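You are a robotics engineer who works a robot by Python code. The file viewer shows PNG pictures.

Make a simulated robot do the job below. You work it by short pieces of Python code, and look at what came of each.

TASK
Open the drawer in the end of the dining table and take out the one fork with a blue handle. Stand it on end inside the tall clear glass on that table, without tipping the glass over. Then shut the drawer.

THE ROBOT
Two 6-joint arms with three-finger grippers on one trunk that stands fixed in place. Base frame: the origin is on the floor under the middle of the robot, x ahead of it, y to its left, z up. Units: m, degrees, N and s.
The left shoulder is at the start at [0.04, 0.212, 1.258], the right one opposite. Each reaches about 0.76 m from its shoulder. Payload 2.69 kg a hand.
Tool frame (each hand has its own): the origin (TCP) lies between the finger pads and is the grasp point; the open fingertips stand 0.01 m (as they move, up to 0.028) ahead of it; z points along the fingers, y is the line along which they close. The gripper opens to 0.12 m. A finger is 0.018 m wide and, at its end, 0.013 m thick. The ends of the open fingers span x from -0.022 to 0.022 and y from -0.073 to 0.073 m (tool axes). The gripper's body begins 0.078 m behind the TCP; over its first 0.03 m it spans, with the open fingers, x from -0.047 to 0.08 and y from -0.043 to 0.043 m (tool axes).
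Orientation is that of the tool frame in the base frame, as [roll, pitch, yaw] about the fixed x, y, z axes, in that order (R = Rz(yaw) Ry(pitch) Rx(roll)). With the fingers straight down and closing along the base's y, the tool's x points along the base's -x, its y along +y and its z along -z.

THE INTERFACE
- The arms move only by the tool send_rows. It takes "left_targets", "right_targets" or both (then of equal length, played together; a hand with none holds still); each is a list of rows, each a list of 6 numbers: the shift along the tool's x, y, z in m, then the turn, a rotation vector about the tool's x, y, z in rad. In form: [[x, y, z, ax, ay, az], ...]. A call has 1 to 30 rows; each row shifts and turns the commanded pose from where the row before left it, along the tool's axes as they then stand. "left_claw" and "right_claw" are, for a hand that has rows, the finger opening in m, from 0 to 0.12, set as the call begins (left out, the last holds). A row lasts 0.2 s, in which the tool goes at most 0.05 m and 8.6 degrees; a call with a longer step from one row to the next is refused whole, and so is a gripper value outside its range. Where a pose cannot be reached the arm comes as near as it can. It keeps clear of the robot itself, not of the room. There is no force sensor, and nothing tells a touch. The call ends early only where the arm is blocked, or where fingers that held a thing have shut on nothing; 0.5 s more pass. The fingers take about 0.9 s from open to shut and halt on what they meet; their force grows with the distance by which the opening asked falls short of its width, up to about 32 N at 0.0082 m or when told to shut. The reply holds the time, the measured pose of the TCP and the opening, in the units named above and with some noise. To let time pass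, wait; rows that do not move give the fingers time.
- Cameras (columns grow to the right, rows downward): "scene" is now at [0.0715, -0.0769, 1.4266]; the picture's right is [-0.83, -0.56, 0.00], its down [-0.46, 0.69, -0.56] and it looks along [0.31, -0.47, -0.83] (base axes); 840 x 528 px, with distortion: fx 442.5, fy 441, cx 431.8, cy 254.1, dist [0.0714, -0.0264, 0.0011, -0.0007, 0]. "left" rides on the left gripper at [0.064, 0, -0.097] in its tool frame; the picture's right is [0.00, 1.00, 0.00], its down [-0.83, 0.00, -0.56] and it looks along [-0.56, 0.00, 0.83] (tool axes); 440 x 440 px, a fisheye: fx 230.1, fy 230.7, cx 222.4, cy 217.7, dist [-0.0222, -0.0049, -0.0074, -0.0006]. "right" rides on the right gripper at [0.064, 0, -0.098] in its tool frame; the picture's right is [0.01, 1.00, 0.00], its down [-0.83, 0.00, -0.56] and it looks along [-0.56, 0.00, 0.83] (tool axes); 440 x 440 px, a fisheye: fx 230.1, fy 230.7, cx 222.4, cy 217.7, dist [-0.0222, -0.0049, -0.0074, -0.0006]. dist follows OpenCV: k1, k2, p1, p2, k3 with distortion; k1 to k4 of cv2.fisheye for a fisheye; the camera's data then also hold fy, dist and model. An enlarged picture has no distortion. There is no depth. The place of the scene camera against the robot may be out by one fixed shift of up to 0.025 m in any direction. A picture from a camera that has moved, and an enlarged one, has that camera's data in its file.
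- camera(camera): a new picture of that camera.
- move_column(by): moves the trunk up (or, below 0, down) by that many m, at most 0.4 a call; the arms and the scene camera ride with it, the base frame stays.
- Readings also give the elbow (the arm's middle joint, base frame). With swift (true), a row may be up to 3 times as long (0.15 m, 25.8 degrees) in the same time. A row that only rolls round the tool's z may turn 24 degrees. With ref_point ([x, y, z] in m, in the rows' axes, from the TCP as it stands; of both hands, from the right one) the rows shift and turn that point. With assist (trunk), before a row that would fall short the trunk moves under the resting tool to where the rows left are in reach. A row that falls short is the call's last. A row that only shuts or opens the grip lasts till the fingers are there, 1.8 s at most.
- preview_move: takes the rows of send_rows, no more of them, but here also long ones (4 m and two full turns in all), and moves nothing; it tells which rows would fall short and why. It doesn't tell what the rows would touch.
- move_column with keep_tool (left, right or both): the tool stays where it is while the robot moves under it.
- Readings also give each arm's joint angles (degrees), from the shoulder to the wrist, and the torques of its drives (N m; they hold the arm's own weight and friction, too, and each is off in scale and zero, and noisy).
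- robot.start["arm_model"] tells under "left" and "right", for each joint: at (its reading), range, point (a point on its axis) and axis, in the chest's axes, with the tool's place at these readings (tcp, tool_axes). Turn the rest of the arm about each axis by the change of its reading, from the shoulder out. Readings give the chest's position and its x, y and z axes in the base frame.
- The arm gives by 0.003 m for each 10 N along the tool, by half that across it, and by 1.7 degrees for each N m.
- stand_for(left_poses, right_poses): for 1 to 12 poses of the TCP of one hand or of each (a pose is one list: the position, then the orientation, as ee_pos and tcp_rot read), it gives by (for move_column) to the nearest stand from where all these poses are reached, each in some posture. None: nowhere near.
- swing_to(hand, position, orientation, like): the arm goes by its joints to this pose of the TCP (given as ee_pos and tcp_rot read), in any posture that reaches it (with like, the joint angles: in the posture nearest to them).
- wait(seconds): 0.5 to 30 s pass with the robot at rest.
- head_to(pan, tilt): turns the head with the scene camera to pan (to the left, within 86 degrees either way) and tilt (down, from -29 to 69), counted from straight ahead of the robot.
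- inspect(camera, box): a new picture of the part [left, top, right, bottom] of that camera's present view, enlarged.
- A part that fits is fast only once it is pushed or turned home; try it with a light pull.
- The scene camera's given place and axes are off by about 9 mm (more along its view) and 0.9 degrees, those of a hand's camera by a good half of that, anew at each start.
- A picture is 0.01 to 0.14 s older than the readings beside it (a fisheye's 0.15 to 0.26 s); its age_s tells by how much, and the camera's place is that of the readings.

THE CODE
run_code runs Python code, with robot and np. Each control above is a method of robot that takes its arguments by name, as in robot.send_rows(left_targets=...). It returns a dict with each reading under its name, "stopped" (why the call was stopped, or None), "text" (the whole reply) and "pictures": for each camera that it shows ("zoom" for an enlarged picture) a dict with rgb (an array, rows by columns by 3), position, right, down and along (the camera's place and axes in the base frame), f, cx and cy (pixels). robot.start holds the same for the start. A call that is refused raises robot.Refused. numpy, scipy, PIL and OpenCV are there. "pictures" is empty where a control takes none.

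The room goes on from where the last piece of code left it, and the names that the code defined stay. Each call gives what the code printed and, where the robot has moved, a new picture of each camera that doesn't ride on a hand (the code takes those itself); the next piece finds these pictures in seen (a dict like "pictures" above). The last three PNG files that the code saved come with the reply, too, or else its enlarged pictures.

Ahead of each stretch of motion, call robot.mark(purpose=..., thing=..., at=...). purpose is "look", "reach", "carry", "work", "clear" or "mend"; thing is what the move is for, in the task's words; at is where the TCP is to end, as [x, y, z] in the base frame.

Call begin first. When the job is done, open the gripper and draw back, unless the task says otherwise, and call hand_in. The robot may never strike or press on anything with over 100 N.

Request:
begin()

```text
The code runs in /workdir/runs/start0.
clock: 0.0
left_ee_pos: [0.552, 0.2127, 1.0298]
left_tcp_rot: [179.9, 0.0, 180.0]
left_grip_width: 0.1197
left_joint angles: [68.5, 0.0, 0.0, 46.1, 0.0, -114.6, 0.0]
left_joint torques: [16.79, 1.89, 1.63, 4.85, -0.1, 0.01, -0.05]
left_elbow: [0.3227, 0.2126, 1.1753]
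right_ee_pos: [0.3233, -0.3808, 1.1519]
right_tcp_rot: [-179.9, 0.0, 180.0]
right_grip_width: 0.1202
right_joint angles: [-9.6, 133.8, 0.0, 111.1, 129.0, -66.3, 16.4]
right_joint torques: [7.21, 7.44, -0.06, -3.5, 0.06, -0.09, 0.02]
right_elbow: [0.1022, -0.4232, 1.454]
trunk travel left (down, up): [-0.385, 0.113]
chest position: [0.0, 0.0, 1.2575]
chest axes: [[1.0, 0.0002, -0.0002], [-0.0002, 1.0, 0.0001], [0.0002, -0.0001, 1.0]]
head pan, tilt: [-56.3, 55.9]
at 0 s; pictures: scene
```

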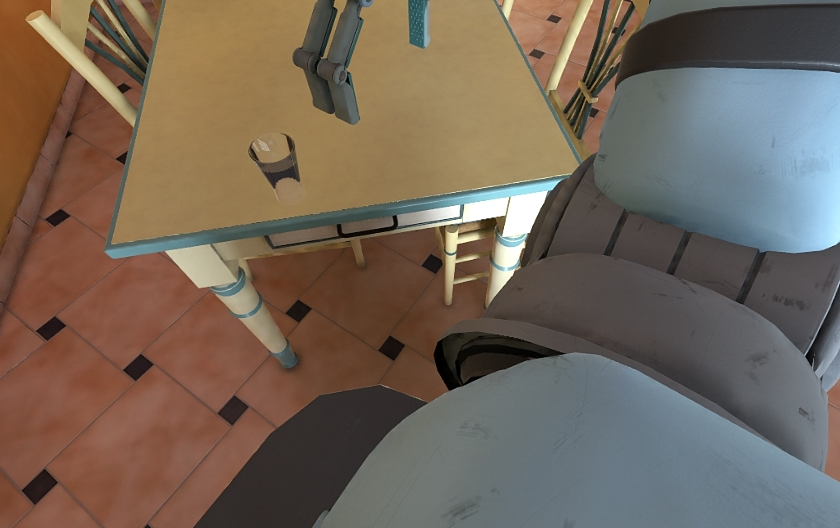

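```python
import json
s=robot.start
print([k for k in s])
print(s['arm_model'])
for k,v in s['pictures'].items():
    print(k,{a:b for a,b in v.items() if a!='rgb'})
from PIL import Image
def save(p,n): Image.fromarray(p['rgb']).save(n)
P={}
for c in ['left','right']:
    r=robot.camera(camera=c)
    p=r['pictures'][c]; P[c]=p
    print(c,{a:b for a,b in p.items() if a!='rgb'})
    Image.fromarray(p['rgb']).resize((880,880),Image.LANCZOS).save(c+'.png')
r=robot.inspect(camera='scene',box=[220,110,500,290])
p=r['pictures']['zoom'];print({a:b for a,b in p.items() if a!='rgb'},p['rgb'].shape);save(p,'z.png')
```

```text
['stopped', 'text', 'clock', 'left_ee_pos', 'left_tcp_rot', 'left_grip_width', 'left_joint angles', 'left_joint torques', 'left_elbow', 'right_ee_pos', 'right_tcp_rot', 'right_grip_width', 'right_joint angles', 'right_joint torques', 'right_elbow', 'trunk travel left (down, up)', 'chest position', 'chest axes', 'head pan, tilt', 'pictures', 'arm_model']
{'left': {'at': [68.52, 0.0, 0.0, 46.1, 0.0, -114.62, 0.01], 'range': [[-66.0, 170.0], [-23.0, 147.0], [0.0, 0.0], [2.0, 144.0], [-164.0, 164.0], [-115.0, 115.0], [-172.0, 172.0]], 'point': [[0.0398, 0.1475, 0.0001], [0.0398, 0.2122, 0.0001], [0.1216, 0.2122, -0.0321], [0.3227, 0.2122, -0.0814], [0.4037, 0.2122, -0.0747], [0.5514, 0.2122, -0.007], [0.5514, 0.2122, -0.062]], 'axis': [[0.0, -1.0, 0.0001], [0.3659, 0.0001, 0.9306], [0.0, 0.0, 0.0], [0.0001, -1.0, 0.0001], [-0.909, -0.0001, -0.4169], [0.0, -1.0, 0.0002], [-0.0003, 0.0002, 1.0]], 'slides': [False, False, False, False, False, False, False], 'tcp': [0.5514, 0.2122, -0.2274], 'tool_axes': [[-1.0, -0.0001, -0.0003], [-0.0001, 1.0, -0.0002], [0.0003, -0.0002, -1.0]]}, 'right': {'at': [-9.65, 133.81, 0.0, 111.07, 129.02, -66.31, 16.45], 'range': [[-66.0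, 170.0], [-23.0, 147.0], [0.0, 0.0], [2.0, 144.0], [-164.0, 164.0], [-115.0, 115.0], [-172.0, 172.0]], 'point': [[0.0398, -0.1472, 0.0001], [0.0398, -0.2119, 0.0001], [0.0499, -0.2754, 0.0601], [0.101, -0.4234, 0.1956], [0.181, -0.4223, 0.1808], [0.3237, -0.3801, 0.1156], [0.3237, -0.3801, 0.0606]], 'axis': [[0.0, -1.0, 0.0001], [-0.9859, 0.0, 0.1674], [0.0, 0.0, 0.0], [0.1208, 0.6923, 0.7114], [0.8783, 0.2594, -0.4016], [0.2833, -0.959, 0.0001], [0.0002, 0.0, -1.0]], 'slides': [False, False, False, False, False, False, False], 'tcp': [0.3237, -0.3802, -0.1048], 'tool_axes': [[-1.0, -0.0002, -0.0002], [-0.0002, 1.0, 0.0], [0.0002, 0.0, -1.0]]}}
scene {'position': array([ 0.0715, -0.0769,  1.4266]), 'right': array([-8.318e-01, -5.551e-01,  1.000e-04]), 'down': array([-0.4599,  0.689 , -0.5602]), 'along': array([ 0.3109, -0.466 , -0.8284]), 'f': 442.5, 'cx': 431.8, 'cy': 254.1, 'fy': 441.0, 'dist': array([ 0.0714, -0.0264,  0.0011, -0.0007,  0.    ]), 'model': 'radial', 'age_s': 0.038}
right {'position': array([ 0.2616, -0.3811,  1.2502]), 'right': array([-0.0052,  1.    ,  0.001 ]), 'down': array([0.8306, 0.0037, 0.5567]), 'along': array([ 0.5567,  0.0037, -0.8307]), 'f': 230.1, 'cx': 222.4, 'cy': 217.7, 'fy': 230.7, 'dist': array([-0.0222, -0.0049, -0.0074, -0.0006]), 'model': 'fisheye', 'age_s': 0.217}
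left {'position': array([0.4895, 0.2112, 1.1274]), 'right': array([0.0054, 1.    , 0.001 ]), 'down': array([ 0.8315, -0.005 ,  0.5555]), 'along': array([ 0.5555, -0.0022, -0.8315]), 'f': 230.1, 'cx': 222.4, 'cy': 217.7, 'fy': 230.7, 'dist': array([-0.0222, -0.0049, -0.0074, -0.0006]), 'model': 'fisheye', 'age_s': 0.224}
left {'position': array([0.4895, 0.2112, 1.1274]), 'right': array([0.0054, 1.    , 0.001 ]), 'down': array([ 0.8315, -0.005 ,  0.5555]), 'along': array([ 0.5555, -0.0022, -0.8315]), 'f': 230.1, 'cx': 222.4, 'cy': 217.7, 'fy': 230.7, 'dist': array([-0.0222, -0.0049, -0.0074, -0.0006]), 'model': 'fisheye', 'age_s': 0.224}
right {'position': array([ 0.2616, -0.3811,  1.2502]), 'right': array([-0.0052,  1.    ,  0.001 ]), 'down': array([0.8306, 0.0037, 0.5567]), 'along': array([ 0.5567,  0.0037, -0.8307]), 'f': 230.1, 'cx': 222.4, 'cy': 217.7, 'fy': 230.7, 'dist': array([-0.0222, -0.0049, -0.0074, -0.0006]), 'model': 'fisheye', 'age_s': 0.217}
{'position': array([ 0.0715, -0.0769,  1.4266]), 'right': array([-8.318e-01, -5.551e-01,  1.000e-04]), 'down': array([-0.4599,  0.689 , -0.5602]), 'along': array([ 0.3109, -0.466 , -0.8284]), 'f': 1296.4, 'cx': 625.6, 'cy': 420.4, 'age_s': 0.038} (526, 840, 3)
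at 0 s; pictures: left.png, right.png, z.png
```

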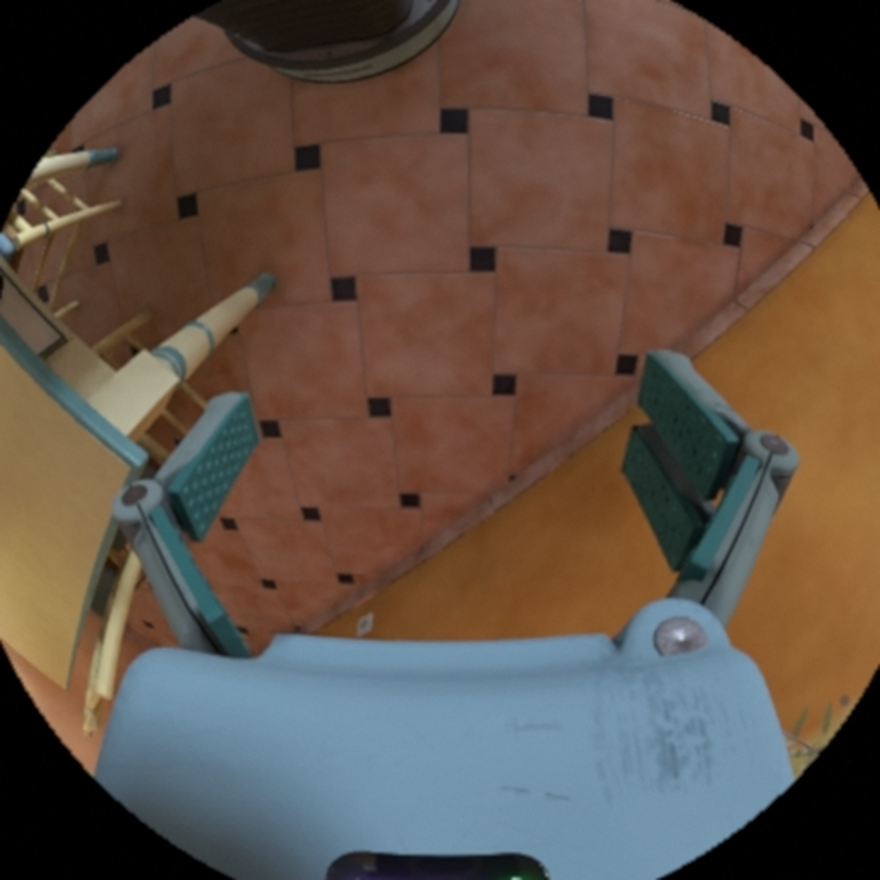

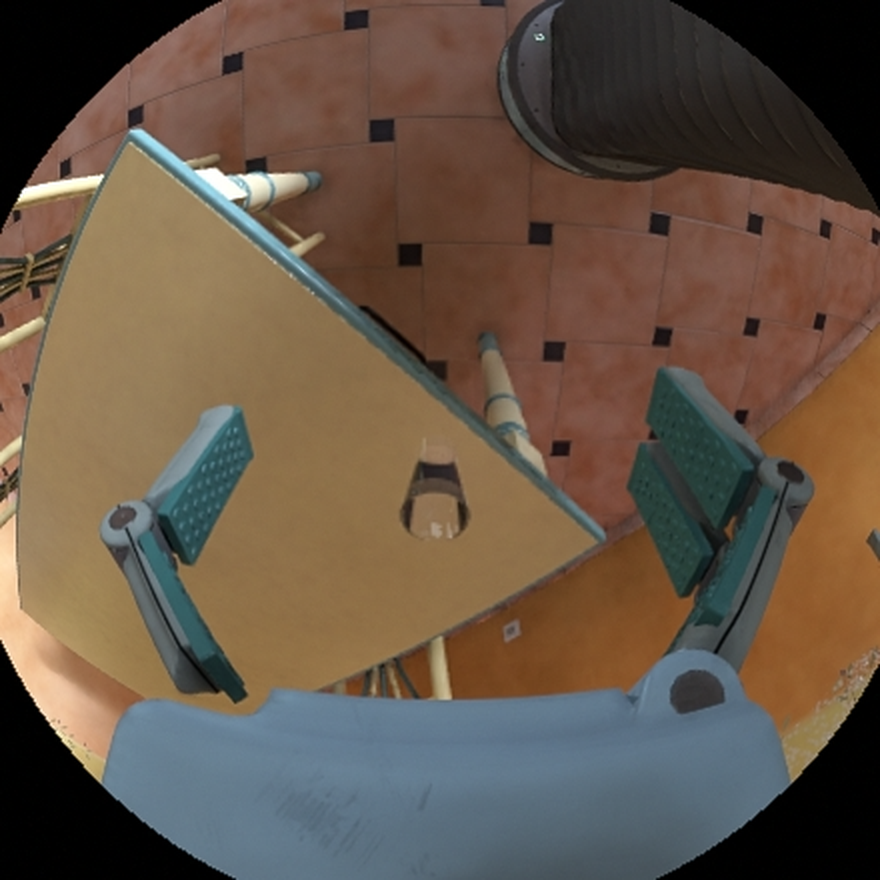

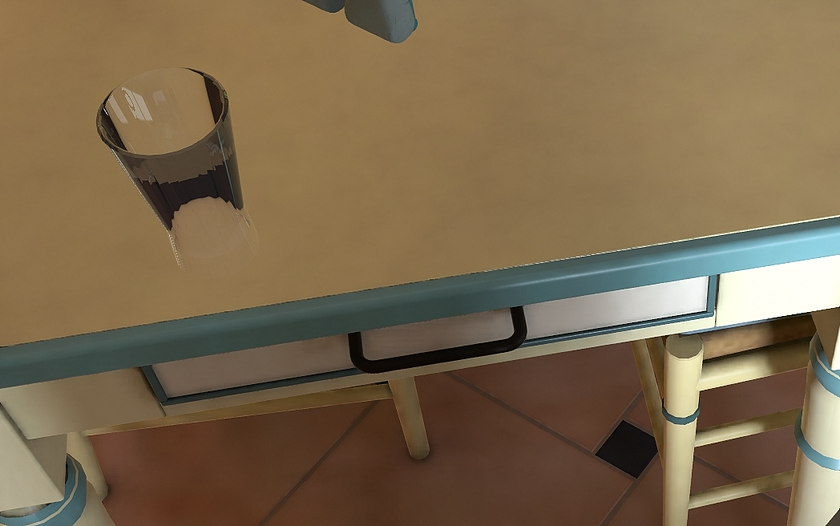

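```python
import cv2
from scipy.spatial.transform import Rotation as Rot
def ray(p,u,v):
    K=np.array([[p['f'],0,p['cx']],[0,p.get('fy',p['f']),p['cy']],[0,0,1]])
    pt=np.array([[[u,v]]],float)
    m=p.get('model')
    if m=='fisheye': 
        xd=(u-K[0,2])/K[0,0]; yd=(v-K[1,2])/K[1,1]; td=np.hypot(xd,yd); k=p['dist']; t=td
        for i in range(50): t=td/(1+k[0]*t**2+k[1]*t**4+k[2]*t**6+k[3]*t**8)
        d=np.sin(t)*(xd*p['right']+yd*p['down'])/max(td,1e-9)+np.cos(t)*p['along']
        return np.array(p['position']),d/np.linalg.norm(d)
    elif m=='radial': x,y=cv2.undistortPoints(pt,K,np.array(p['dist']))[0,0]
    else: x,y=(u-K[0,2])/K[0,0],(v-K[1,2])/K[1,1]
    d=x*p['right']+y*p['down']+p['along']
    return np.array(p['position']),d/np.linalg.norm(d)
def proj(p,X):
    d=np.array(X,float)-p['position']; x,y,z=d@p['right'],d@p['down'],d@p['along']
    m=p.get('model'); fy=p.get('fy',p['f'])
    if m=='fisheye':
        r=np.hypot(x,y); t=np.arctan2(r,z); k=p['dist']; td=t*(1+k[0]*t**2+k[1]*t**4+k[2]*t**6+k[3]*t**8)
        return np.array([p['cx']+p['f']*td*x/r,p['cy']+fy*td*y/r])
    x/=z;y/=z
    if m=='radial':
        k1,k2,p1,p2,k3=p['dist']; r2=x*x+y*y; f=1+k1*r2+k2*r2**2+k3*r2**3
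        x,y=x*f+2*p1*x*y+p2*(r2+2*x*x), y*f+p1*(r2+2*y*y)+2*p2*x*y
    return np.array([p['cx']+p['f']*x,p['cy']+fy*y])
def tri(*rays):
    A=np.zeros((3,3));b=np.zeros(3)
    for o,d in rays:
        M=np.eye(3)-np.outer(d,d);A+=M;b+=M@o
    X=np.linalg.solve(A,b)
    return X.round(4),[round(float(np.linalg.norm(np.cross(X-o,d))),4) for o,d in rays]
def onz(r,z):
    o,d=r; return (o+d*(z-o[2])/d[2]).round(4)
S0=robot.start['pictures']['scene']; Z0=p
R0=P['right'];L0=P['left']
print('corner A',tri(ray(S0,105,250),ray(R0,606/2,539/2),ray(L0,146/2,460/2)))
print('corner A',tri(ray(S0,105,250),ray(R0,606/2,539/2)))
print('leg foot',tri(ray(S0,290,363),ray(R0,487/2,338/2),ray(L0,270/2,281/2)))
def zoom(c,box,n):
    r=robot.inspect(camera=c,box=box); p=r['pictures']['zoom']; save(p,n); return p
ZR1=zoom('right',[160,130,320,290],'a.png')
ZL1=zoom('left',[0,100,140,260],'b.png')
ZS1=zoom('scene',[80,170,280,296],'c.png')
for z in (ZR1,ZL1,ZS1): print({a:b for a,b in z.items() if a!='rgb'},z['rgb'].shape)
```

```text
corner A (array([ 0.7613, -0.1307,  0.7878]), [0.0121, 0.0005, 0.0123])
corner A (array([ 0.7577, -0.1339,  0.7991]), [0.0056, 0.0056])
leg foot (array([ 0.763 , -0.2549, -0.0173]), [0.0048, 0.0029, 0.0032])
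{'position': array([ 0.2616, -0.3811,  1.2502]), 'right': array([-0.0052,  1.    ,  0.001 ]), 'down': array([0.8306, 0.0037, 0.5567]), 'along': array([ 0.5567,  0.0037, -0.8307]), 'f': 563.5, 'cx': 167.0, 'cy': 243.1, 'age_s': 0.217} (440, 440, 3)
{'position': array([0.4895, 0.2112, 1.1274]), 'right': array([0.0054, 1.    , 0.001 ]), 'down': array([ 0.8315, -0.005 ,  0.5555]), 'along': array([ 0.5555, -0.0022, -0.8315]), 'f': 179.6, 'cx': 385.0, 'cy': 385.0, 'age_s': 0.224} (440, 440, 3)
{'position': array([ 0.0715, -0.0769,  1.4266]), 'right': array([-8.318e-01, -5.551e-01,  1.000e-04]), 'down': array([-0.4599,  0.689 , -0.5602]), 'along': array([ 0.3109, -0.466 , -0.8284]), 'f': 1858.5, 'cx': 1449.3, 'cy': 351.0, 'age_s': 0.038} (526, 840, 3)
at 0 s; pictures: a.png, b.png, c.png
```

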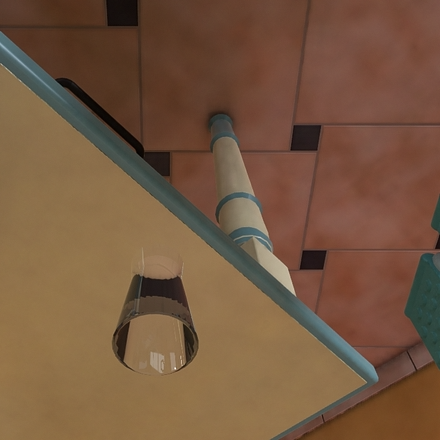

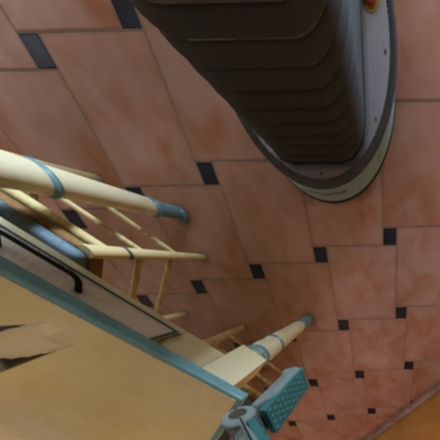

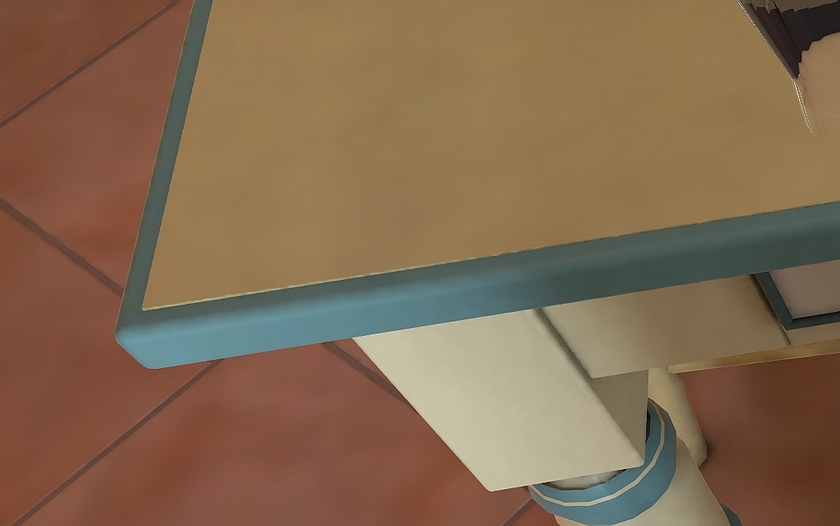

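```python
from scipy import ndimage as ndi
def tiles(p,pts,w=14):
    g=p['rgb'].astype(float); out=[]
    for (u,v) in pts:
        u=int(round(u));v=int(round(v))
        y0=max(v-w,0);x0=max(u-w,0)
        sub=g[y0:v+w+1,x0:u+w+1,0]
        lo=np.median(g[v-1:v+2,u-1:u+2,0]); hi=np.percentile(sub,75)
        m=sub<(lo+hi)/2; lab,n=ndi.label(m); m=lab==lab[v-y0,u-x0]
        m=ndi.binary_opening(m,np.ones((2,2)))
        m2=ndi.binary_dilation(m); wgt=np.clip((hi-sub)/(hi-lo),0,1)*m2
        cy,cx=ndi.center_of_mass(wgt); out.append((cx+x0,cy+y0))
    return np.array(out)
tS=tiles(S0,[(57,217),(51,328),(138,367),(233,410),(298,311),(392,347),(432,263),(40,486),(536,54),(553,18)],22)
tR=tiles(R0,np.array([(357,19),(233,63),(382,130),(410,254),(541,233),(660,224),(755,223),(825,229),(554,351),(662,336),(751,326),(820,321),(561,448),(136,115)])/2,10)
tL=tiles(L0,np.array([(162,97),(307,157),(454,121),(600,106),(720,112),(807,130),(188,205),(343,288),(482,258),(619,240),(733,235),(379,407),(504,384),(627,364),(270,428),(410,500),(311,513),(101,253)])/2,10)
for n,p_,t in (('S',S0,tS),('R',R0,tR),('L',L0,tL)):
    print(n)
    for u in t: print(u.round(1),onz(ray(p_,*u),0)[:2])
ZL2=zoom('left',[40,195,110,265],'a.png')
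ZL3=zoom('left',[0,120,60,180],'b.png')
ZR2=zoom('right',[170,140,240,210],'c.png')
```

```text
S
[ 57.2 217.2] [ 1.9426 -0.2029]
[ 50.6 328. ] [1.5104 0.0856]
[137.9 367. ] [1.1528 0.0159]
[232.8 409.9] [ 0.7948 -0.0539]
[298.2 310.5] [ 0.8672 -0.4137]
[391.3 347.6] [ 0.5077 -0.4838]
[432.5 263.5] [ 0.5807 -0.8446]
[ 39.3 486.3] [1.08  0.373]
[536.5  53.5] [ 0.87   -2.3118]
[553.7  18.5] [ 0.9442 -2.6836]
R
[177.7   9.5] [-0.1943 -0.6136]
[116.   31.3] [-0.1249 -0.9655]
[190.5  64.8] [ 0.1567 -0.5444]
[204.5 126.9] [ 0.5087 -0.4759]
[269.8 116.3] [ 0.4393 -0.1225]
[329.3 111.6] [0.371  0.2302]
[377.1 111.5] [0.301  0.5834]
[412.3 114. ] [0.2301 0.9364]
[276.5 175.2] [ 0.7919 -0.0531]
[330.8 168. ] [0.7233 0.3004]
[375.4 163.1] [0.6525 0.6539]
[409.4 160.4] [0.5831 1.0076]
[279.9 223.8] [1.1478 0.0171]
[67.4 57.8] [-0.0553 -1.3175]
L
[80.4 48. ] [ 0.1635 -0.5358]
[153.3  78.3] [ 0.4419 -0.1174]
[226.6  59.9] [0.3722 0.232 ]
[299.7  52.9] [0.3032 0.5816]
[359.9  56.1] [0.2339 0.9324]
[403.   64.5] [0.1628 1.2819]
[ 93.3 102.6] [ 0.5117 -0.4674]
[171.3 143.9] [ 0.7913 -0.049 ]
[240.9 129.1] [0.7217 0.3016]
[309.4 120.1] [0.6526 0.652 ]
[365.9 117.1] [0.5827 1.0029]
[189.3 203.1] [1.1416 0.0201]
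[251.8 192. ] [1.0729 0.3718]
[312.9 182. ] [1.0028 0.7229]
[134.7 214. ] [ 1.2122 -0.3309]
[204.6 249.7] [1.4939 0.0899]
[155.  256.5] [ 1.5638 -0.2623]
[ 50.4 126.4] [ 0.5819 -0.8167]
at 0 s; pictures: a.png, b.png, c.png
```

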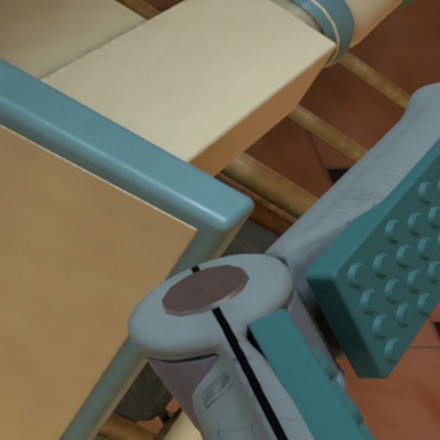

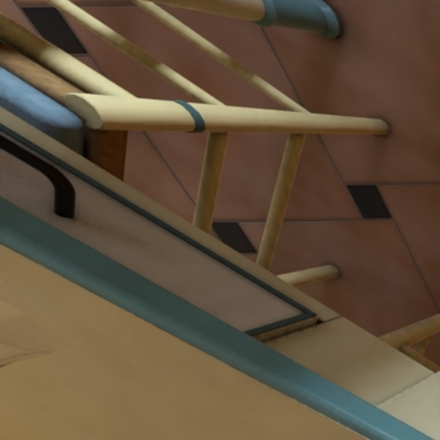

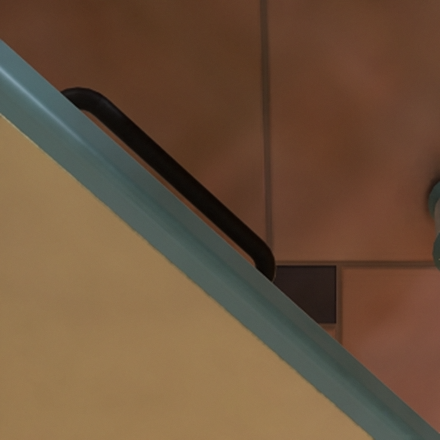

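```python
from scipy.optimize import least_squares
def corr(p,c):
    # c: shift (cam axes), rotvec (cam axes)
    q=dict(p); M=np.c_[p['right'],p['down'],p['along']]
    U,_,Vt=np.linalg.svd(M); M=U@Vt
    q['position']=p['position']+M@c[:3]; M2=M@Rot.from_rotvec(c[3:]).as_matrix()
    q['right'],q['down'],q['along']=M2.T; return q
ZS2=zoom('scene',[480,120,620,208],'a.png')
ZR3=zoom('right',[40,45,110,115],'b.png')
ZS3=zoom('scene',[300,180,440,268],'c.png')
g0=np.array([0.792,-0.053,np.arctan2(0.07,0.355),0.36])
def gpt(g,ij):
    c,s=np.cos(g[2]),np.sin(g[2]); return np.array([g[0]+g[3]*(c*ij[0]-s*ij[1]),g[1]+g[3]*(s*ij[0]+c*ij[1]),0])
def gidx(X):
    c,s=np.cos(g0[2]),np.sin(g0[2]); d=X[:2]-g0[:2]; return np.round(np.array([c*d[0]+s*d[1],-s*d[0]+c*d[1]])/g0[3])
TO=[]
for ci,p_,t in ((0,S0,tS),(1,R0,tR),(2,L0,tL)):
    for u in t: TO.append((ci,p_,u,gidx(onz(ray(p_,*u),0))))
```

```text
at 0 s; pictures: a.png, b.png, c.png
```

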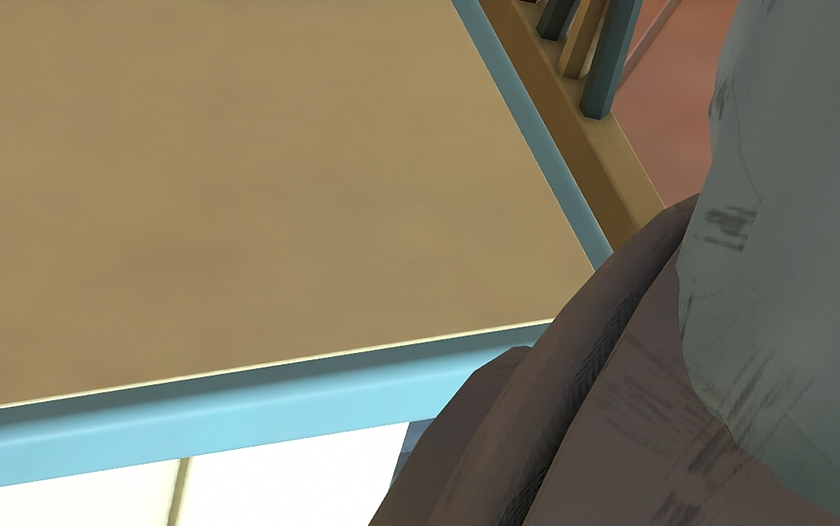

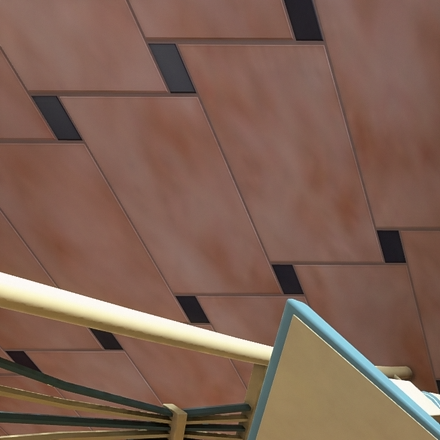

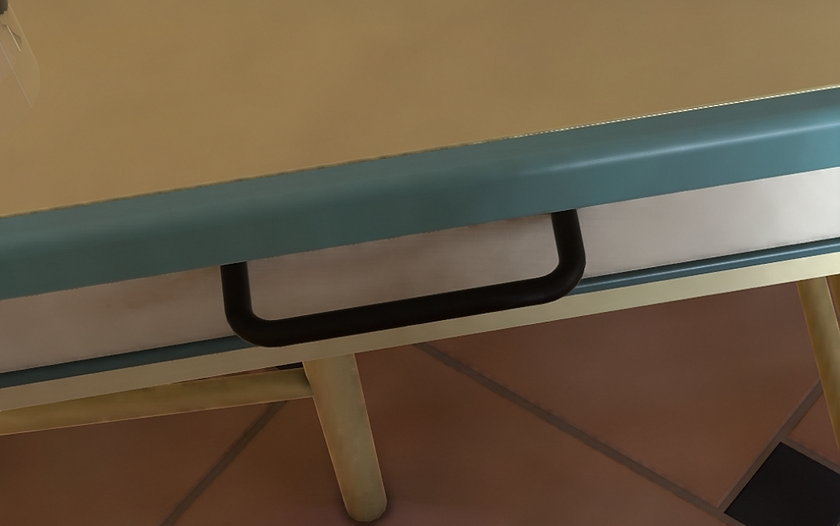

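```python
PTS={'A':[(0,ZS1,(143,308)),(1,ZR1,(367,381)),(2,ZL2,(196,230))],
'B':[(0,ZS2,(616,309.3)),(1,ZR3,(294,315))],
'D':[(0,ZS1,(787,330)),(2,ZL3,(318,318))]}
def angres(p_,uv,X):
    o,d=ray(p_,*uv); e=X-o; e/=np.linalg.norm(e); return e-d
names=list(PTS)
def res(x):
    C=x[:18].reshape(3,6); g=x[18:22]; X=x[22:].reshape(-1,3); r=[]
    for ci,p_,u,ij in TO: r+=list(angres(corr(p_,C[ci]),u,gpt(g,ij))/0.0012)
    for k,n in enumerate(names):
        for ci,p_,u in PTS[n]: r+=list(angres(corr(p_,C[ci]),u,X[k])/0.0012)
    r.append((X[0,2]-X[1,2])/0.0005)
    r+=list(C[0]/np.array([.012,.012,.015,.01,.01,.01]))
    for i in (1,2): r+=list(C[i]/np.array([.003,.003,.004,.006,.006,.006]))
    return np.array(r)
x0=np.r_[np.zeros(18),g0,np.concatenate([tri(*[ray(p_,*u) for _,p_,u in PTS[n]])[0] for n in names])]
sol=least_squares(res,x0,loss='soft_l1'); C=sol.x[:18].reshape(3,6)
np.set_printoptions(suppress=True,precision=4,linewidth=150)
print(C,sol.x[18:22],sol.x[22:].reshape(-1,3),np.sqrt(np.mean(sol.fun**2)),x0[22:])
A,B,D=sol.x[22:].reshape(-1,3); zt=A[2]
e=(B-A);W=np.linalg.norm(e);e/=W;print(W,e,np.degrees(np.arctan2(e[1],e[0])))
cS=lambda p:corr(p,C[0]);cR=lambda p:corr(p,C[1]);cL=lambda p:corr(p,C[2])
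print('h1',tri(ray(cS(ZS3),240,337),ray(cR(ZR2),272,263)))
print('h2',tri(ray(cS(ZS3),573,286),ray(cR(ZR2),82,90)))
print('rim',tri(ray(cS(Z0),162,112),ray(cR(ZR1),155,344)))
ZS4=zoom('scene',[215,120,345,210],'a.png')
ZR4=zoom('right',[183,208,253,278],'b.png')
ZL4=zoom('left',[0,115,30,165],'c.png')
```

```text
[[-0.0031 -0.0003  0.0268 -0.01   -0.0023  0.0004]
 [ 0.0008  0.0001  0.0016  0.0041 -0.0001  0.    ]
 [-0.0006  0.0003 -0.0072  0.0019 -0.0018  0.0005]] [ 0.7873 -0.0524  0.195   0.3588] [[ 0.7512 -0.148   0.7977]
 [ 0.1757 -0.729   0.7977]
 [ 0.6268 -0.3266  0.6692]] 0.41224825110091706 [ 0.7586 -0.1459  0.7977  0.173  -0.7297  0.811   0.6367 -0.3313  0.662 ]
0.8176991397114648 [-0.7037 -0.7105  0.    ] -134.72829743268832
h1 (array([ 0.5047, -0.4028,  0.7155]), [0.0013, 0.0013])
h2 (array([ 0.4281, -0.4769,  0.7183]), [0.0005, 0.0005])
rim (array([ 0.5894, -0.3882,  0.9075]), [0.0, 0.0])
at 0 s; pictures: a.png, b.png, c.png
```

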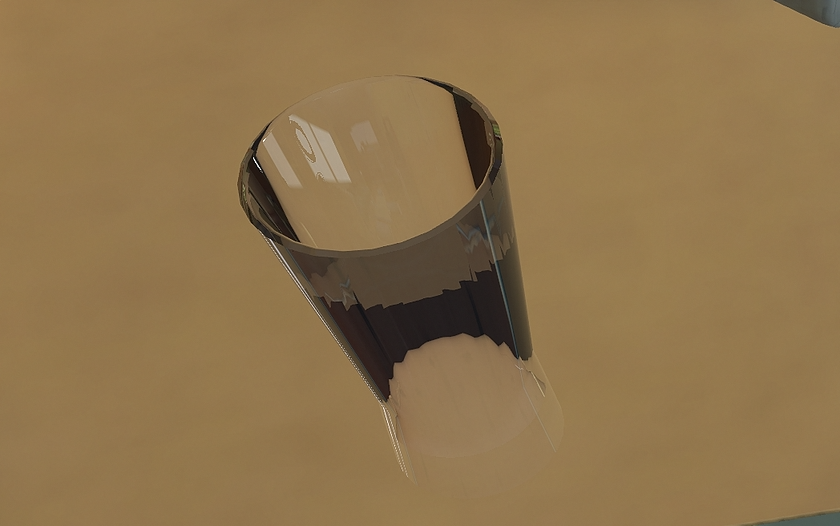

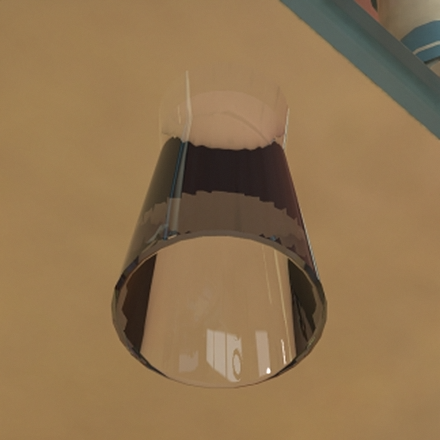

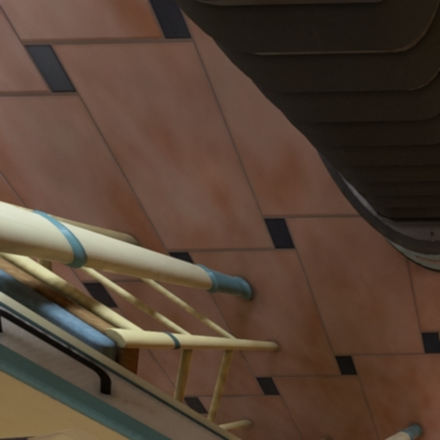

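```python
n=np.array([e[1],-e[0],0.]); e[2]=0; up=np.array([0,0,1.]); M=(A+B)/2; M[2]=0
print(n,M)
def T(X): d=np.array(X)-M; return np.array([d@e,d@n,d[2]]).round(4)
def Wd(a,b,z): return M+a*e+b*n+z*up
X=tri(ray(cS(ZS1),146,368),ray(cL(ZL2),253,203));print('lower corner',T(X[0]),X[1])
# handle: bar centre line from three views
def linedist(r,P0,d):
    o,v=r; c=np.cross(v,d); return (P0-o)@c/np.linalg.norm(c)
bar=[ray(cS(ZS3),300,329.5),ray(cS(ZS3),520,293.5),ray(cR(ZR2),130,128),ray(cR(ZR2),235,227.5),ray(cL(ZL4),50,341)]
f=least_squares(lambda x:[linedist(r,Wd(0,*x),e) for r in bar],[0,0.717]);print('bar n,z',f.x,f.fun); hb=f.x
for nm,r in (('legL',ray(cS(ZS3),236,285)),('legR',ray(cS(ZS3),567,230)),('footL',ray(cL(ZL3),65,214)),):print(nm,T(onz(r,hb[1])))
print('D',T(D),'Dright',T(onz(ray(cS(Z0),714,316),D[2])))
# glass rim
rimS=[(237,190),(262,235),(310,255),(350,258),(400,248),(450,226),(490,186),(504,140),(480,99),(420,76),(340,83),(270,122)]
rimR=[(110,312),(125,270),(165,240),(215,230),(270,239),(310,267),(328,308),(312,350),(270,378),(220,388),(165,378),(125,347)]
rr=[ray(cS(ZS4),*u) for u in rimS]+[ray(cR(ZR4),*u) for u in rimR]
def onz_(r,z): o,d=r; return o+d*(z-o[2])/d[2]
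f=least_squares(lambda x:[np.linalg.norm(onz_(r,x[2])[:2]-x[:2])-x[3] for r in rr],[.589,-.388,.91,.035]);print('rim',f.x,np.abs(f.fun).max(),T(f.x[:3])); G=f.x
def draw(p_,polys,name,sc=1):
    im=cv2.resize(p_['rgb'],None,fx=sc,fy=sc,interpolation=cv2.INTER_CUBIC).copy()
    for pl in polys:
        uv=np.array([(proj(p_,X)+.5)*sc-.5 for X in pl])
        if len(uv)==1: cv2.circle(im,tuple(uv[0].round().astype(int)),3,(255,0,0),1)
        else: cv2.polylines(im,[(uv*16).round().astype(np.int32)],False,(0,255,0),1,cv2.LINE_AA,4)
    Image.fromarray(im).save(name)
circ=lambda c,r:[np.array(c)+r*np.array([np.cos(t),np.sin(t),0]) for t in np.linspace(0,2*np.pi,40)]
pl=[circ(G[:3],G[3]),circ([G[0],G[1],zt],.027)]
draw(cS(ZS4),pl,'a.png');draw(cR(ZR4),pl,'b.png',2)
```

```text
[-0.7105  0.7037  0.    ] [ 0.4635 -0.4385  0.    ]
lower corner [-0.4192  0.0089  0.7724] [0.0001, 0.0001]
bar n,z [-0.0016  0.7176] [ 0.0007  0.0008 -0.001   0.0004 -0.001 ]
legL [-0.0548 -0.0246  0.7176]
legR [ 0.0543 -0.0254  0.7176]
footL [-0.055  -0.0339  0.7176]
D [-0.1945 -0.0373  0.6692] Dright [ 0.1946 -0.0352  0.6692]
rim [ 0.5888 -0.3881  0.9085  0.0357] 0.0010332340092500739 [-0.124  -0.0536  0.9085]
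at 0 s; pictures: a.png, b.png
```

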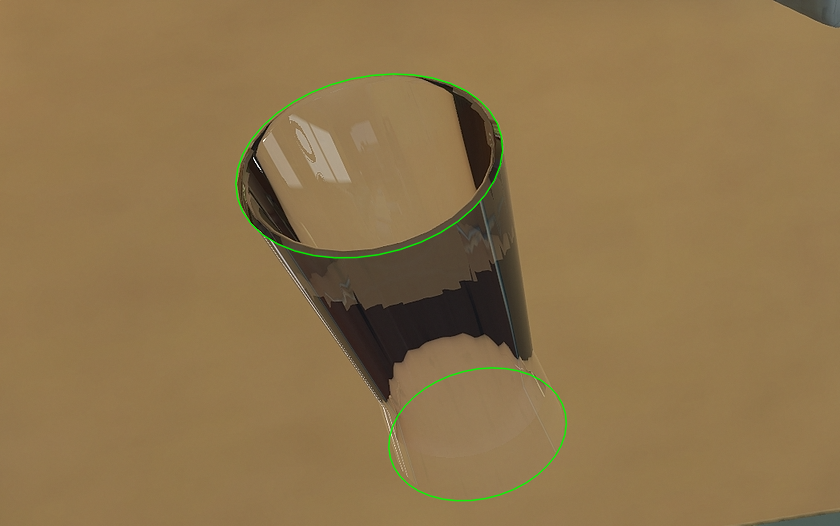

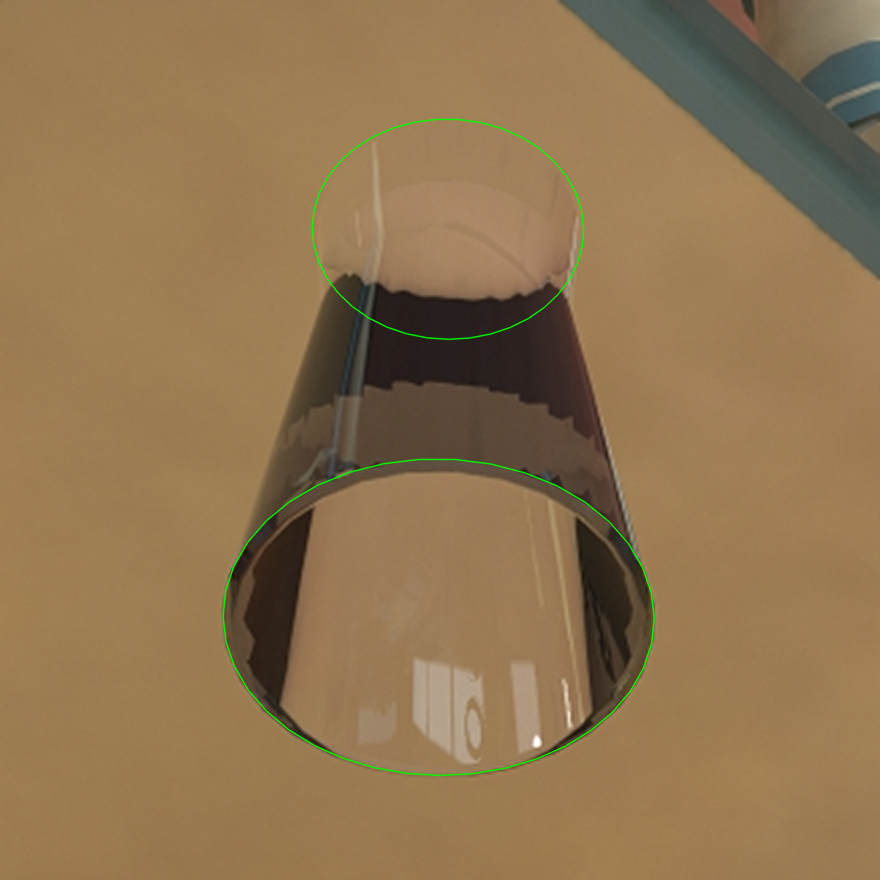

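```python
AM=robot.start['arm_model']
def fk(q,side='right',cz=1.2575,full=False):
    m=AM[side]; Rr=np.eye(3); t=np.zeros(3); pts=[]
    for i in range(7):
        a=np.array(m['axis'][i]); p0=np.array(m['point'][i]); pts.append(Rr@p0+t+[0,0,cz])
        if np.linalg.norm(a)<.5: continue
        Ri=Rot.from_rotvec(a/np.linalg.norm(a)*np.radians(q[i]-m['at'][i])).as_matrix()
        t=t+Rr@(p0-Ri@p0); Rr=Rr@Ri
    pos=Rr@np.array(m['tcp'])+t+[0,0,cz]; Rt=Rr@np.array(m['tool_axes']).T
    return (pos,Rt,np.array(pts)) if full else (pos,Rt)
idx=[0,1,3,4,5,6]
def ik(pos,Rt,q0,side='right',cz=1.2575):
    rg=np.array(AM[side]['range'])[idx]
    def f(x):
        q=np.zeros(7);q[idx]=x;p_,R_=fk(q,side,cz)
        return np.r_[p_-pos,0.2*Rot.from_matrix(R_@Rt.T).as_rotvec()]
    s=least_squares(f,np.clip(np.array(q0,float)[idx],rg[:,0]+.01,rg[:,1]-.01),bounds=(rg[:,0],rg[:,1]),x_scale=30,max_nfev=40)
    q=np.zeros(7);q[idx]=s.x;return q,np.linalg.norm(s.fun)
rng=np.random.default_rng(0)
def ikall(pos,Rt,side='right',cz=1.2575,N=14):
    rg=np.array(AM[side]['range']);out=[]
    for i in range(N):
        q,er=ik(pos,Rt,rg[:,0]+rng.random(7)*(rg[:,1]-rg[:,0]),side,cz)
        if er<1e-3 and all(np.abs(q-o).max()>3 for o in out): out.append(q)
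    return out
def Rh(pitch,yaw=0,ysign=1):
    d=Rot.from_euler('z',yaw,degrees=True).apply(-n); t=np.radians(pitch)
    z=d*np.cos(t)-up*np.sin(t); y=ysign*(d*np.sin(t)+up*np.cos(t)); return np.c_[np.cross(y,z),y,z]
eul=lambda R_:Rot.from_matrix(R_).as_euler('xyz',degrees=True)
import time;t0=time.time()
for cz in (1.2575,1.1):
  for yaw in (0,20):
    for ys in (1,):
        R_=Rh(20,yaw,ys)
        for pull in (0,.12,.24):
            so=ikall(Wd(0,.008+pull,.72),R_,cz=cz)
            print(cz,yaw,ys,pull,[(q.round(0).tolist(),fk(q,cz=cz,full=True)[2][[3,5]].round(2).tolist()) for q in so])
print(time.time()-t0)
for yaw in (0,20):
  for pit in (10,20,30):
    R_=Rh(pit,yaw,1)
    for pull in (.15,.2,.25):
        r=robot.stand_for(right_poses=[list(Wd(0,.008+p_,.72))+list(eul(R_)) for p_ in (0,pull/2,pull)]);print(yaw,pit,pull,r['text'])
```

```text
1.2575 0 1 0 []
1.2575 0 1 0.12 [([-3.0, -1.0, 0.0, 55.0, -103.0, -43.0, -146.0], [[0.05, -0.21, 0.96], [0.23, -0.2, 0.8]]), ([-3.0, -1.0, 0.0, 55.0, 77.0, 43.0, 34.0], [[0.05, -0.21, 0.96], [0.23, -0.2, 0.8]])]
1.2575 0 1 0.24 [([-17.0, -13.0, 0.0, 64.0, -117.0, -49.0, -141.0], [[-0.02, -0.15, 0.98], [0.14, -0.12, 0.8]]), ([-17.0, -13.0, 0.0, 64.0, 63.0, 49.0, 39.0], [[-0.02, -0.15, 0.98], [0.14, -0.12, 0.8]])]
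1.2575 20 1 0 [([17.0, 15.0, 0.0, 21.0, 28.0, 30.0, 86.0], [[0.15, -0.29, 0.99], [0.27, -0.35, 0.8]]), ([17.0, 15.0, 0.0, 21.0, -152.0, -30.0, -94.0], [[0.15, -0.29, 0.99], [0.27, -0.35, 0.8]]), ([25.0, 15.0, 0.0, 3.0, 20.0, 39.0, 93.0], [[0.19, -0.29, 1.01], [0.27, -0.35, 0.8]])]
1.2575 20 1 0.12 [([-10.0, 7.0, 0.0, 61.0, 58.0, 26.0, 51.0], [[0.02, -0.25, 0.97], [0.18, -0.26, 0.8]]), ([-10.0, 7.0, 0.0, 61.0, -122.0, -26.0, -129.0], [[0.02, -0.25, 0.97], [0.18, -0.26, 0.8]])]
1.2575 20 1 0.24 [([-24.0, -5.0, 0.0, 71.0, 46.0, 33.0, 52.0], [[-0.05, -0.19, 0.98], [0.1, -0.18, 0.8]]), ([-24.0, -5.0, 0.0, 71.0, -134.0, -33.0, -128.0], [[-0.05, -0.19, 0.98], [0.1, -0.18, 0.8]])]
1.1 0 1 0 [([1.0, 14.0, 0.0, 91.0, 132.0, 49.0, -21.0], [[0.07, -0.28, 0.82], [0.31, -0.29, 0.8]]), ([1.0, 14.0, 0.0, 91.0, -48.0, -49.0, 159.0], [[0.07, -0.28, 0.82], [0.31, -0.29, 0.8]])]
1.1 0 1 0.12 [([-16.0, -2.0, 0.0, 109.0, -62.0, -49.0, 157.0], [[-0.01, -0.2, 0.81], [0.23, -0.2, 0.8]]), ([-16.0, -2.0, 0.0, 109.0, 118.0, 49.0, -23.0], [[-0.01, -0.2, 0.81], [0.23, -0.2, 0.8]])]
1.1 0 1 0.24 []
1.1 20 1 0 [([-8.0, 26.0, 0.0, 94.0, -30.0, -31.0, 151.0], [[0.03, -0.34, 0.84], [0.27, -0.35, 0.8]]), ([-8.0, 26.0, 0.0, 94.0, 150.0, 31.0, -29.0], [[0.03, -0.34, 0.84], [0.27, -0.35, 0.8]])]
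1.1 20 1 0.12 [([-24.0, 13.0, 0.0, 114.0, -44.0, -35.0, 151.0], [[-0.05, -0.28, 0.83], [0.18, -0.26, 0.8]])]
1.1 20 1 0.24 [([-41.0, -10.0, 0.0, 121.0, 112.0, 21.0, -25.0], [[-0.13, -0.16, 0.87], [0.1, -0.18, 0.8]]), ([-41.0, -10.0, 0.0, 121.0, -68.0, -21.0, 155.0], [[-0.13, -0.16, 0.87], [0.1, -0.18, 0.8]])]
3.5869815349578857
0 10 0.15 by: None
0 10 0.2 by: None
0 10 0.25 by: None
0 20 0.15 by: None
0 20 0.2 by: None
0 20 0.25 by: None
0 30 0.15 by: -0.2
0 30 0.2 by: None
0 30 0.25 by: None
20 10 0.15 by: -0.2
20 10 0.2 by: -0.2
20 10 0.25 by: None
20 20 0.15 by: -0.2
20 20 0.2 by: -0.2
20 20 0.25 by: None
20 30 0.15 by: -0.1
20 30 0.2 by: -0.1
20 30 0.25 by: None
at 0 s; pictures: scene
```

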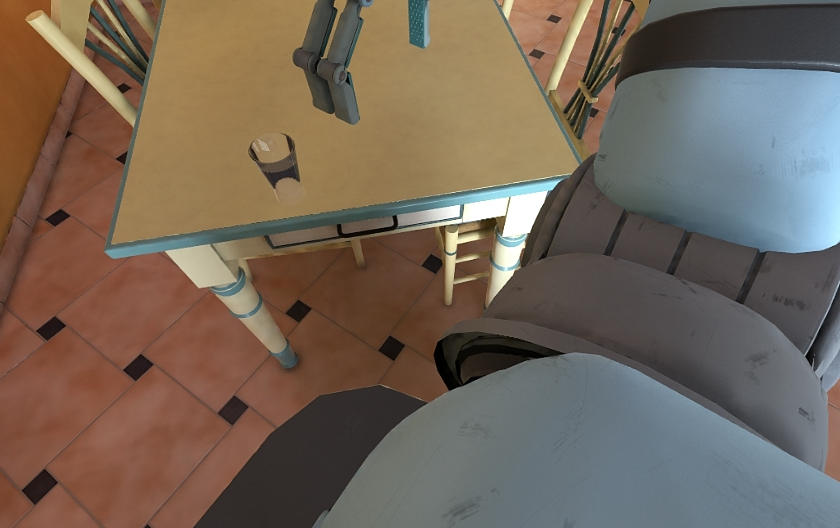

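```python
t0=time.time()
for yaw,pit in ((15,25),(20,25),(25,20),(25,30),(30,20),(20,45),(10,45),(0,60)):
    out=[]
    R_=Rh(pit,yaw,1)
    for pull in (.2,.225,.25,.275):
        r=robot.stand_for(right_poses=[list(Wd(0.015,.008+p_,.72))+list(eul(R_)) for p_ in (0,pull)]);out.append((pull,r['by']))
        if r['by'] is None: break
    print(yaw,pit,out,time.time()-t0)
```

```text
15 25 [(0.2, -0.2), (0.225, -0.1), (0.25, None)] 0.6060612201690674
20 25 [(0.2, -0.2), (0.225, -0.2), (0.25, None)] 1.2448930740356445
25 20 [(0.2, -0.2), (0.225, -0.2), (0.25, -0.2), (0.275, None)] 2.0428640842437744
25 30 [(0.2, -0.1), (0.225, -0.1), (0.25, -0.2), (0.275, None)] 2.898715019226074
30 20 [(0.2, -0.2), (0.225, -0.2), (0.25, -0.2), (0.275, -0.2)] 3.681607246398926
20 45 [(0.2, -0.1), (0.225, -0.1), (0.25, -0.1), (0.275, None)] 4.371179103851318
10 45 [(0.2, -0.1), (0.225, -0.1), (0.25, None)] 5.021120071411133
0 60 [(0.2, -0.2), (0.225, -0.1), (0.25, 0.0), (0.275, None)] 5.585597038269043
at 0 s; pictures: scene
```

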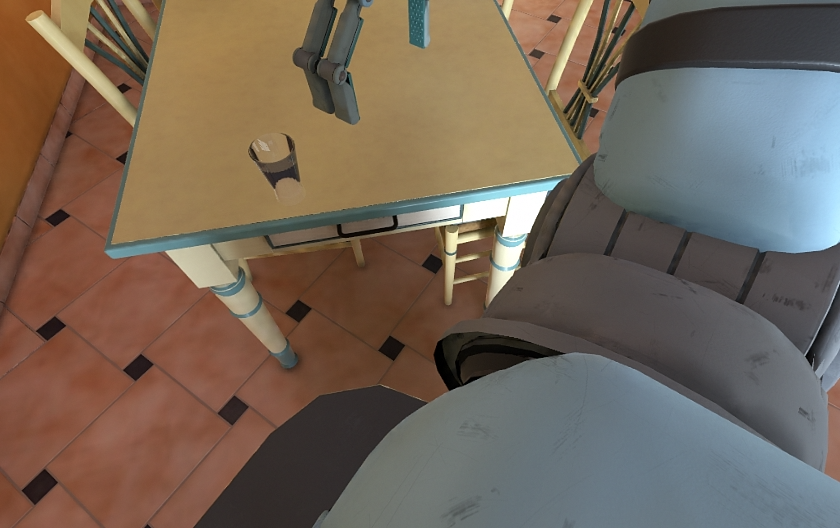

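```python
def Rh2(pit,yaw,ys):
    R_=Rh(pit,0,1)@Rot.from_euler('y',yaw,degrees=True).as_matrix()
    return R_ if ys>0 else R_@np.diag([-1,-1,1.])
for ys in (1,-1):
  for pit,yaw in ((20,25),(20,20)):
    R_=Rh2(pit,yaw,ys); out=[]
    for pull in (.2,.225,.25,.275):
        r=robot.stand_for(right_poses=[list(Wd(0.012,.008+p_,.72))+list(eul(R_)) for p_ in (0,pull)]);out.append((pull,r['by']))
    print(ys,pit,yaw,out)
for cz in (1.16,1.11,1.06):
    R_=Rh2(20,25,-1);q=np.array([-8,26,0,94,-30,-31,-29.])
    for pull in (0,.06,.12,.18,.22,.25):
        q,er=ik(Wd(0.012,.008+pull,.72),R_,q,cz=cz);print(cz,pull,q.round(0),round(er,4),fk(q,cz=cz,full=True)[2][[3,5]].round(2).tolist())
q0=np.array(robot.start['right_joint angles'])
qg,er=ik(Wd(0.012,.008,.72)-.07*R_[:,2]+[0,0,.15],R_,[-8,26,0,94,-30,-31,-29.]);print(qg,er)
for s_ in np.linspace(0,1,11):
    p_,Rt,pts=fk(q0+(qg-q0)*s_,full=True);print(round(s_,1),p_.round(3),T(p_),'wrist',T(pts[5]),Rt[:,2].round(2))
```

```text
1 20 25 [(0.2, -0.2), (0.225, -0.2), (0.25, -0.2), (0.275, None)]
1 20 20 [(0.2, -0.2), (0.225, -0.2), (0.25, None), (0.275, None)]
-1 20 25 [(0.2, -0.2), (0.225, -0.2), (0.25, -0.2), (0.275, None)]
-1 20 20 [(0.2, -0.2), (0.225, -0.2), (0.25, None), (0.275, None)]
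1.16 0 [ -6.  25.   0.  75. -72. -11.  21.] 0.0 [[0.04, -0.34, 0.89], [0.25, -0.38, 0.79]]
1.16 0.06 [-16.  21.   0.  87. -69. -16.  15.] 0.0 [[-0.01, -0.32, 0.89], [0.21, -0.33, 0.79]]
1.16 0.12 [-24.  15.   0.  96. -75. -19.  15.] 0.0 [[-0.05, -0.29, 0.89], [0.17, -0.29, 0.79]]
1.16 0.18 [-32.   8.   0. 101. -88. -19.  21.] 0.0 [[-0.09, -0.25, 0.9], [0.12, -0.25, 0.79]]
1.16 0.22 [ -37.    2.    0.  103. -102.  -18.   29.] 0.0 [[-0.11, -0.22, 0.91], [0.09, -0.22, 0.79]]
1.16 0.25 [ -40.   -3.    0.  104. -116.  -18.   39.] 0.0 [[-0.13, -0.2, 0.92], [0.07, -0.2, 0.79]]
1.11 0 [-11.  31.   0.  90. -35. -19. -11.] 0.0 [[0.02, -0.36, 0.86], [0.25, -0.38, 0.79]]
1.11 0.06 [-20.  26.   0. 101. -42. -24.  -8.] 0.0 [[-0.02, -0.34, 0.85], [0.21, -0.33, 0.79]]
1.11 0.12 [-28.  19.   0. 110. -50. -26.  -8.] 0.0 [[-0.07, -0.31, 0.85], [0.17, -0.29, 0.79]]
1.11 0.18 [-36.  10.   0. 115. -61. -23.  -7.] 0.0 [[-0.11, -0.26, 0.86], [0.12, -0.25, 0.79]]
1.11 0.22 [-41.   2.   0. 118. -72. -19.  -2.] 0.0 [[-0.13, -0.22, 0.87], [0.09, -0.22, 0.79]]
1.11 0.25 [-45.  -3.   0. 118. -86. -16.   7.] 0.0 [[-0.15, -0.19, 0.88], [0.07, -0.2, 0.79]]
1.06 0 [-13.  37.   0. 102. -22. -29. -18.] 0.0 [[0.01, -0.39, 0.83], [0.25, -0.38, 0.79]]
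1.06 0.06 [-22.  33.   0. 113. -30. -34. -15.] 0.0 [[-0.03, -0.37, 0.82], [0.21, -0.33, 0.79]]
1.06 0.12 [-30.  25.   0. 122. -37. -35. -18.] 0.0 [[-0.07, -0.33, 0.82], [0.17, -0.29, 0.79]]
1.06 0.18 [-38.  13.   0. 128. -44. -31. -23.] 0.0 [[-0.11, -0.28, 0.82], [0.12, -0.25, 0.79]]
1.06 0.22 [-44.   3.   0. 131. -50. -25. -25.] 0.0 [[-0.14, -0.23, 0.83], [0.09, -0.22, 0.79]]
1.06 0.25 [-48.  -5.   0. 131. -56. -18. -25.] 0.0 [[-0.16, -0.19, 0.85], [0.07, -0.2, 0.79]]
[-26.2168  35.2476   0.     107.6245 -41.2862 -28.3969  -0.6227] 8.924586577115844e-13
0.0 [ 0.324 -0.38   1.153] [0.0569 0.1404 1.1528] wrist [0.0569 0.1406 1.3732] [ 0. -0. -1.]
0.1 [ 0.348 -0.421  1.117] [0.0686 0.0941 1.1169] wrist [0.0773 0.1237 1.3351] [ 0.12 -0.07 -0.99]
0.2 [ 0.372 -0.454  1.081] [0.0753 0.0547 1.0814] wrist [0.0958 0.1128 1.2931] [ 0.25 -0.12 -0.96]
0.3 [ 0.392 -0.478  1.048] [0.0782 0.0235 1.0477] wrist [0.112  0.1084 1.2482] [ 0.38 -0.16 -0.91]
0.4 [ 0.407 -0.493  1.016] [0.0784 0.0014 1.0164] wrist [0.1256 0.1108 1.2019] [ 0.5  -0.2  -0.84]
0.5 [ 0.417 -0.501  0.988] [ 0.0768 -0.0108  0.9881] wrist [0.1363 0.1201 1.1552] [ 0.61 -0.23 -0.76]
0.6 [ 0.421 -0.5    0.963] [ 0.0738 -0.013   0.9629] wrist [0.1435 0.1361 1.1095] [ 0.7  -0.25 -0.67]
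0.7 [ 0.419 -0.492  0.941] [ 0.0692 -0.0055  0.9409] wrist [0.1472 0.1583 1.066 ] [ 0.78 -0.27 -0.57]
0.8 [ 0.411 -0.475  0.922] [0.0628 0.0112 0.9219] wrist [0.147  0.1863 1.026 ] [ 0.83 -0.29 -0.47]
0.9 [ 0.4   -0.451  0.906] [0.0538 0.036  0.9056] wrist [0.1429 0.219  0.9903] [ 0.87 -0.3  -0.38]
1.0 [ 0.386 -0.42   0.892] [0.0416 0.0676 0.8917] wrist [0.1347 0.2554 0.9599] [ 0.9  -0.3  -0.31]
at 0 s; pictures: scene
```

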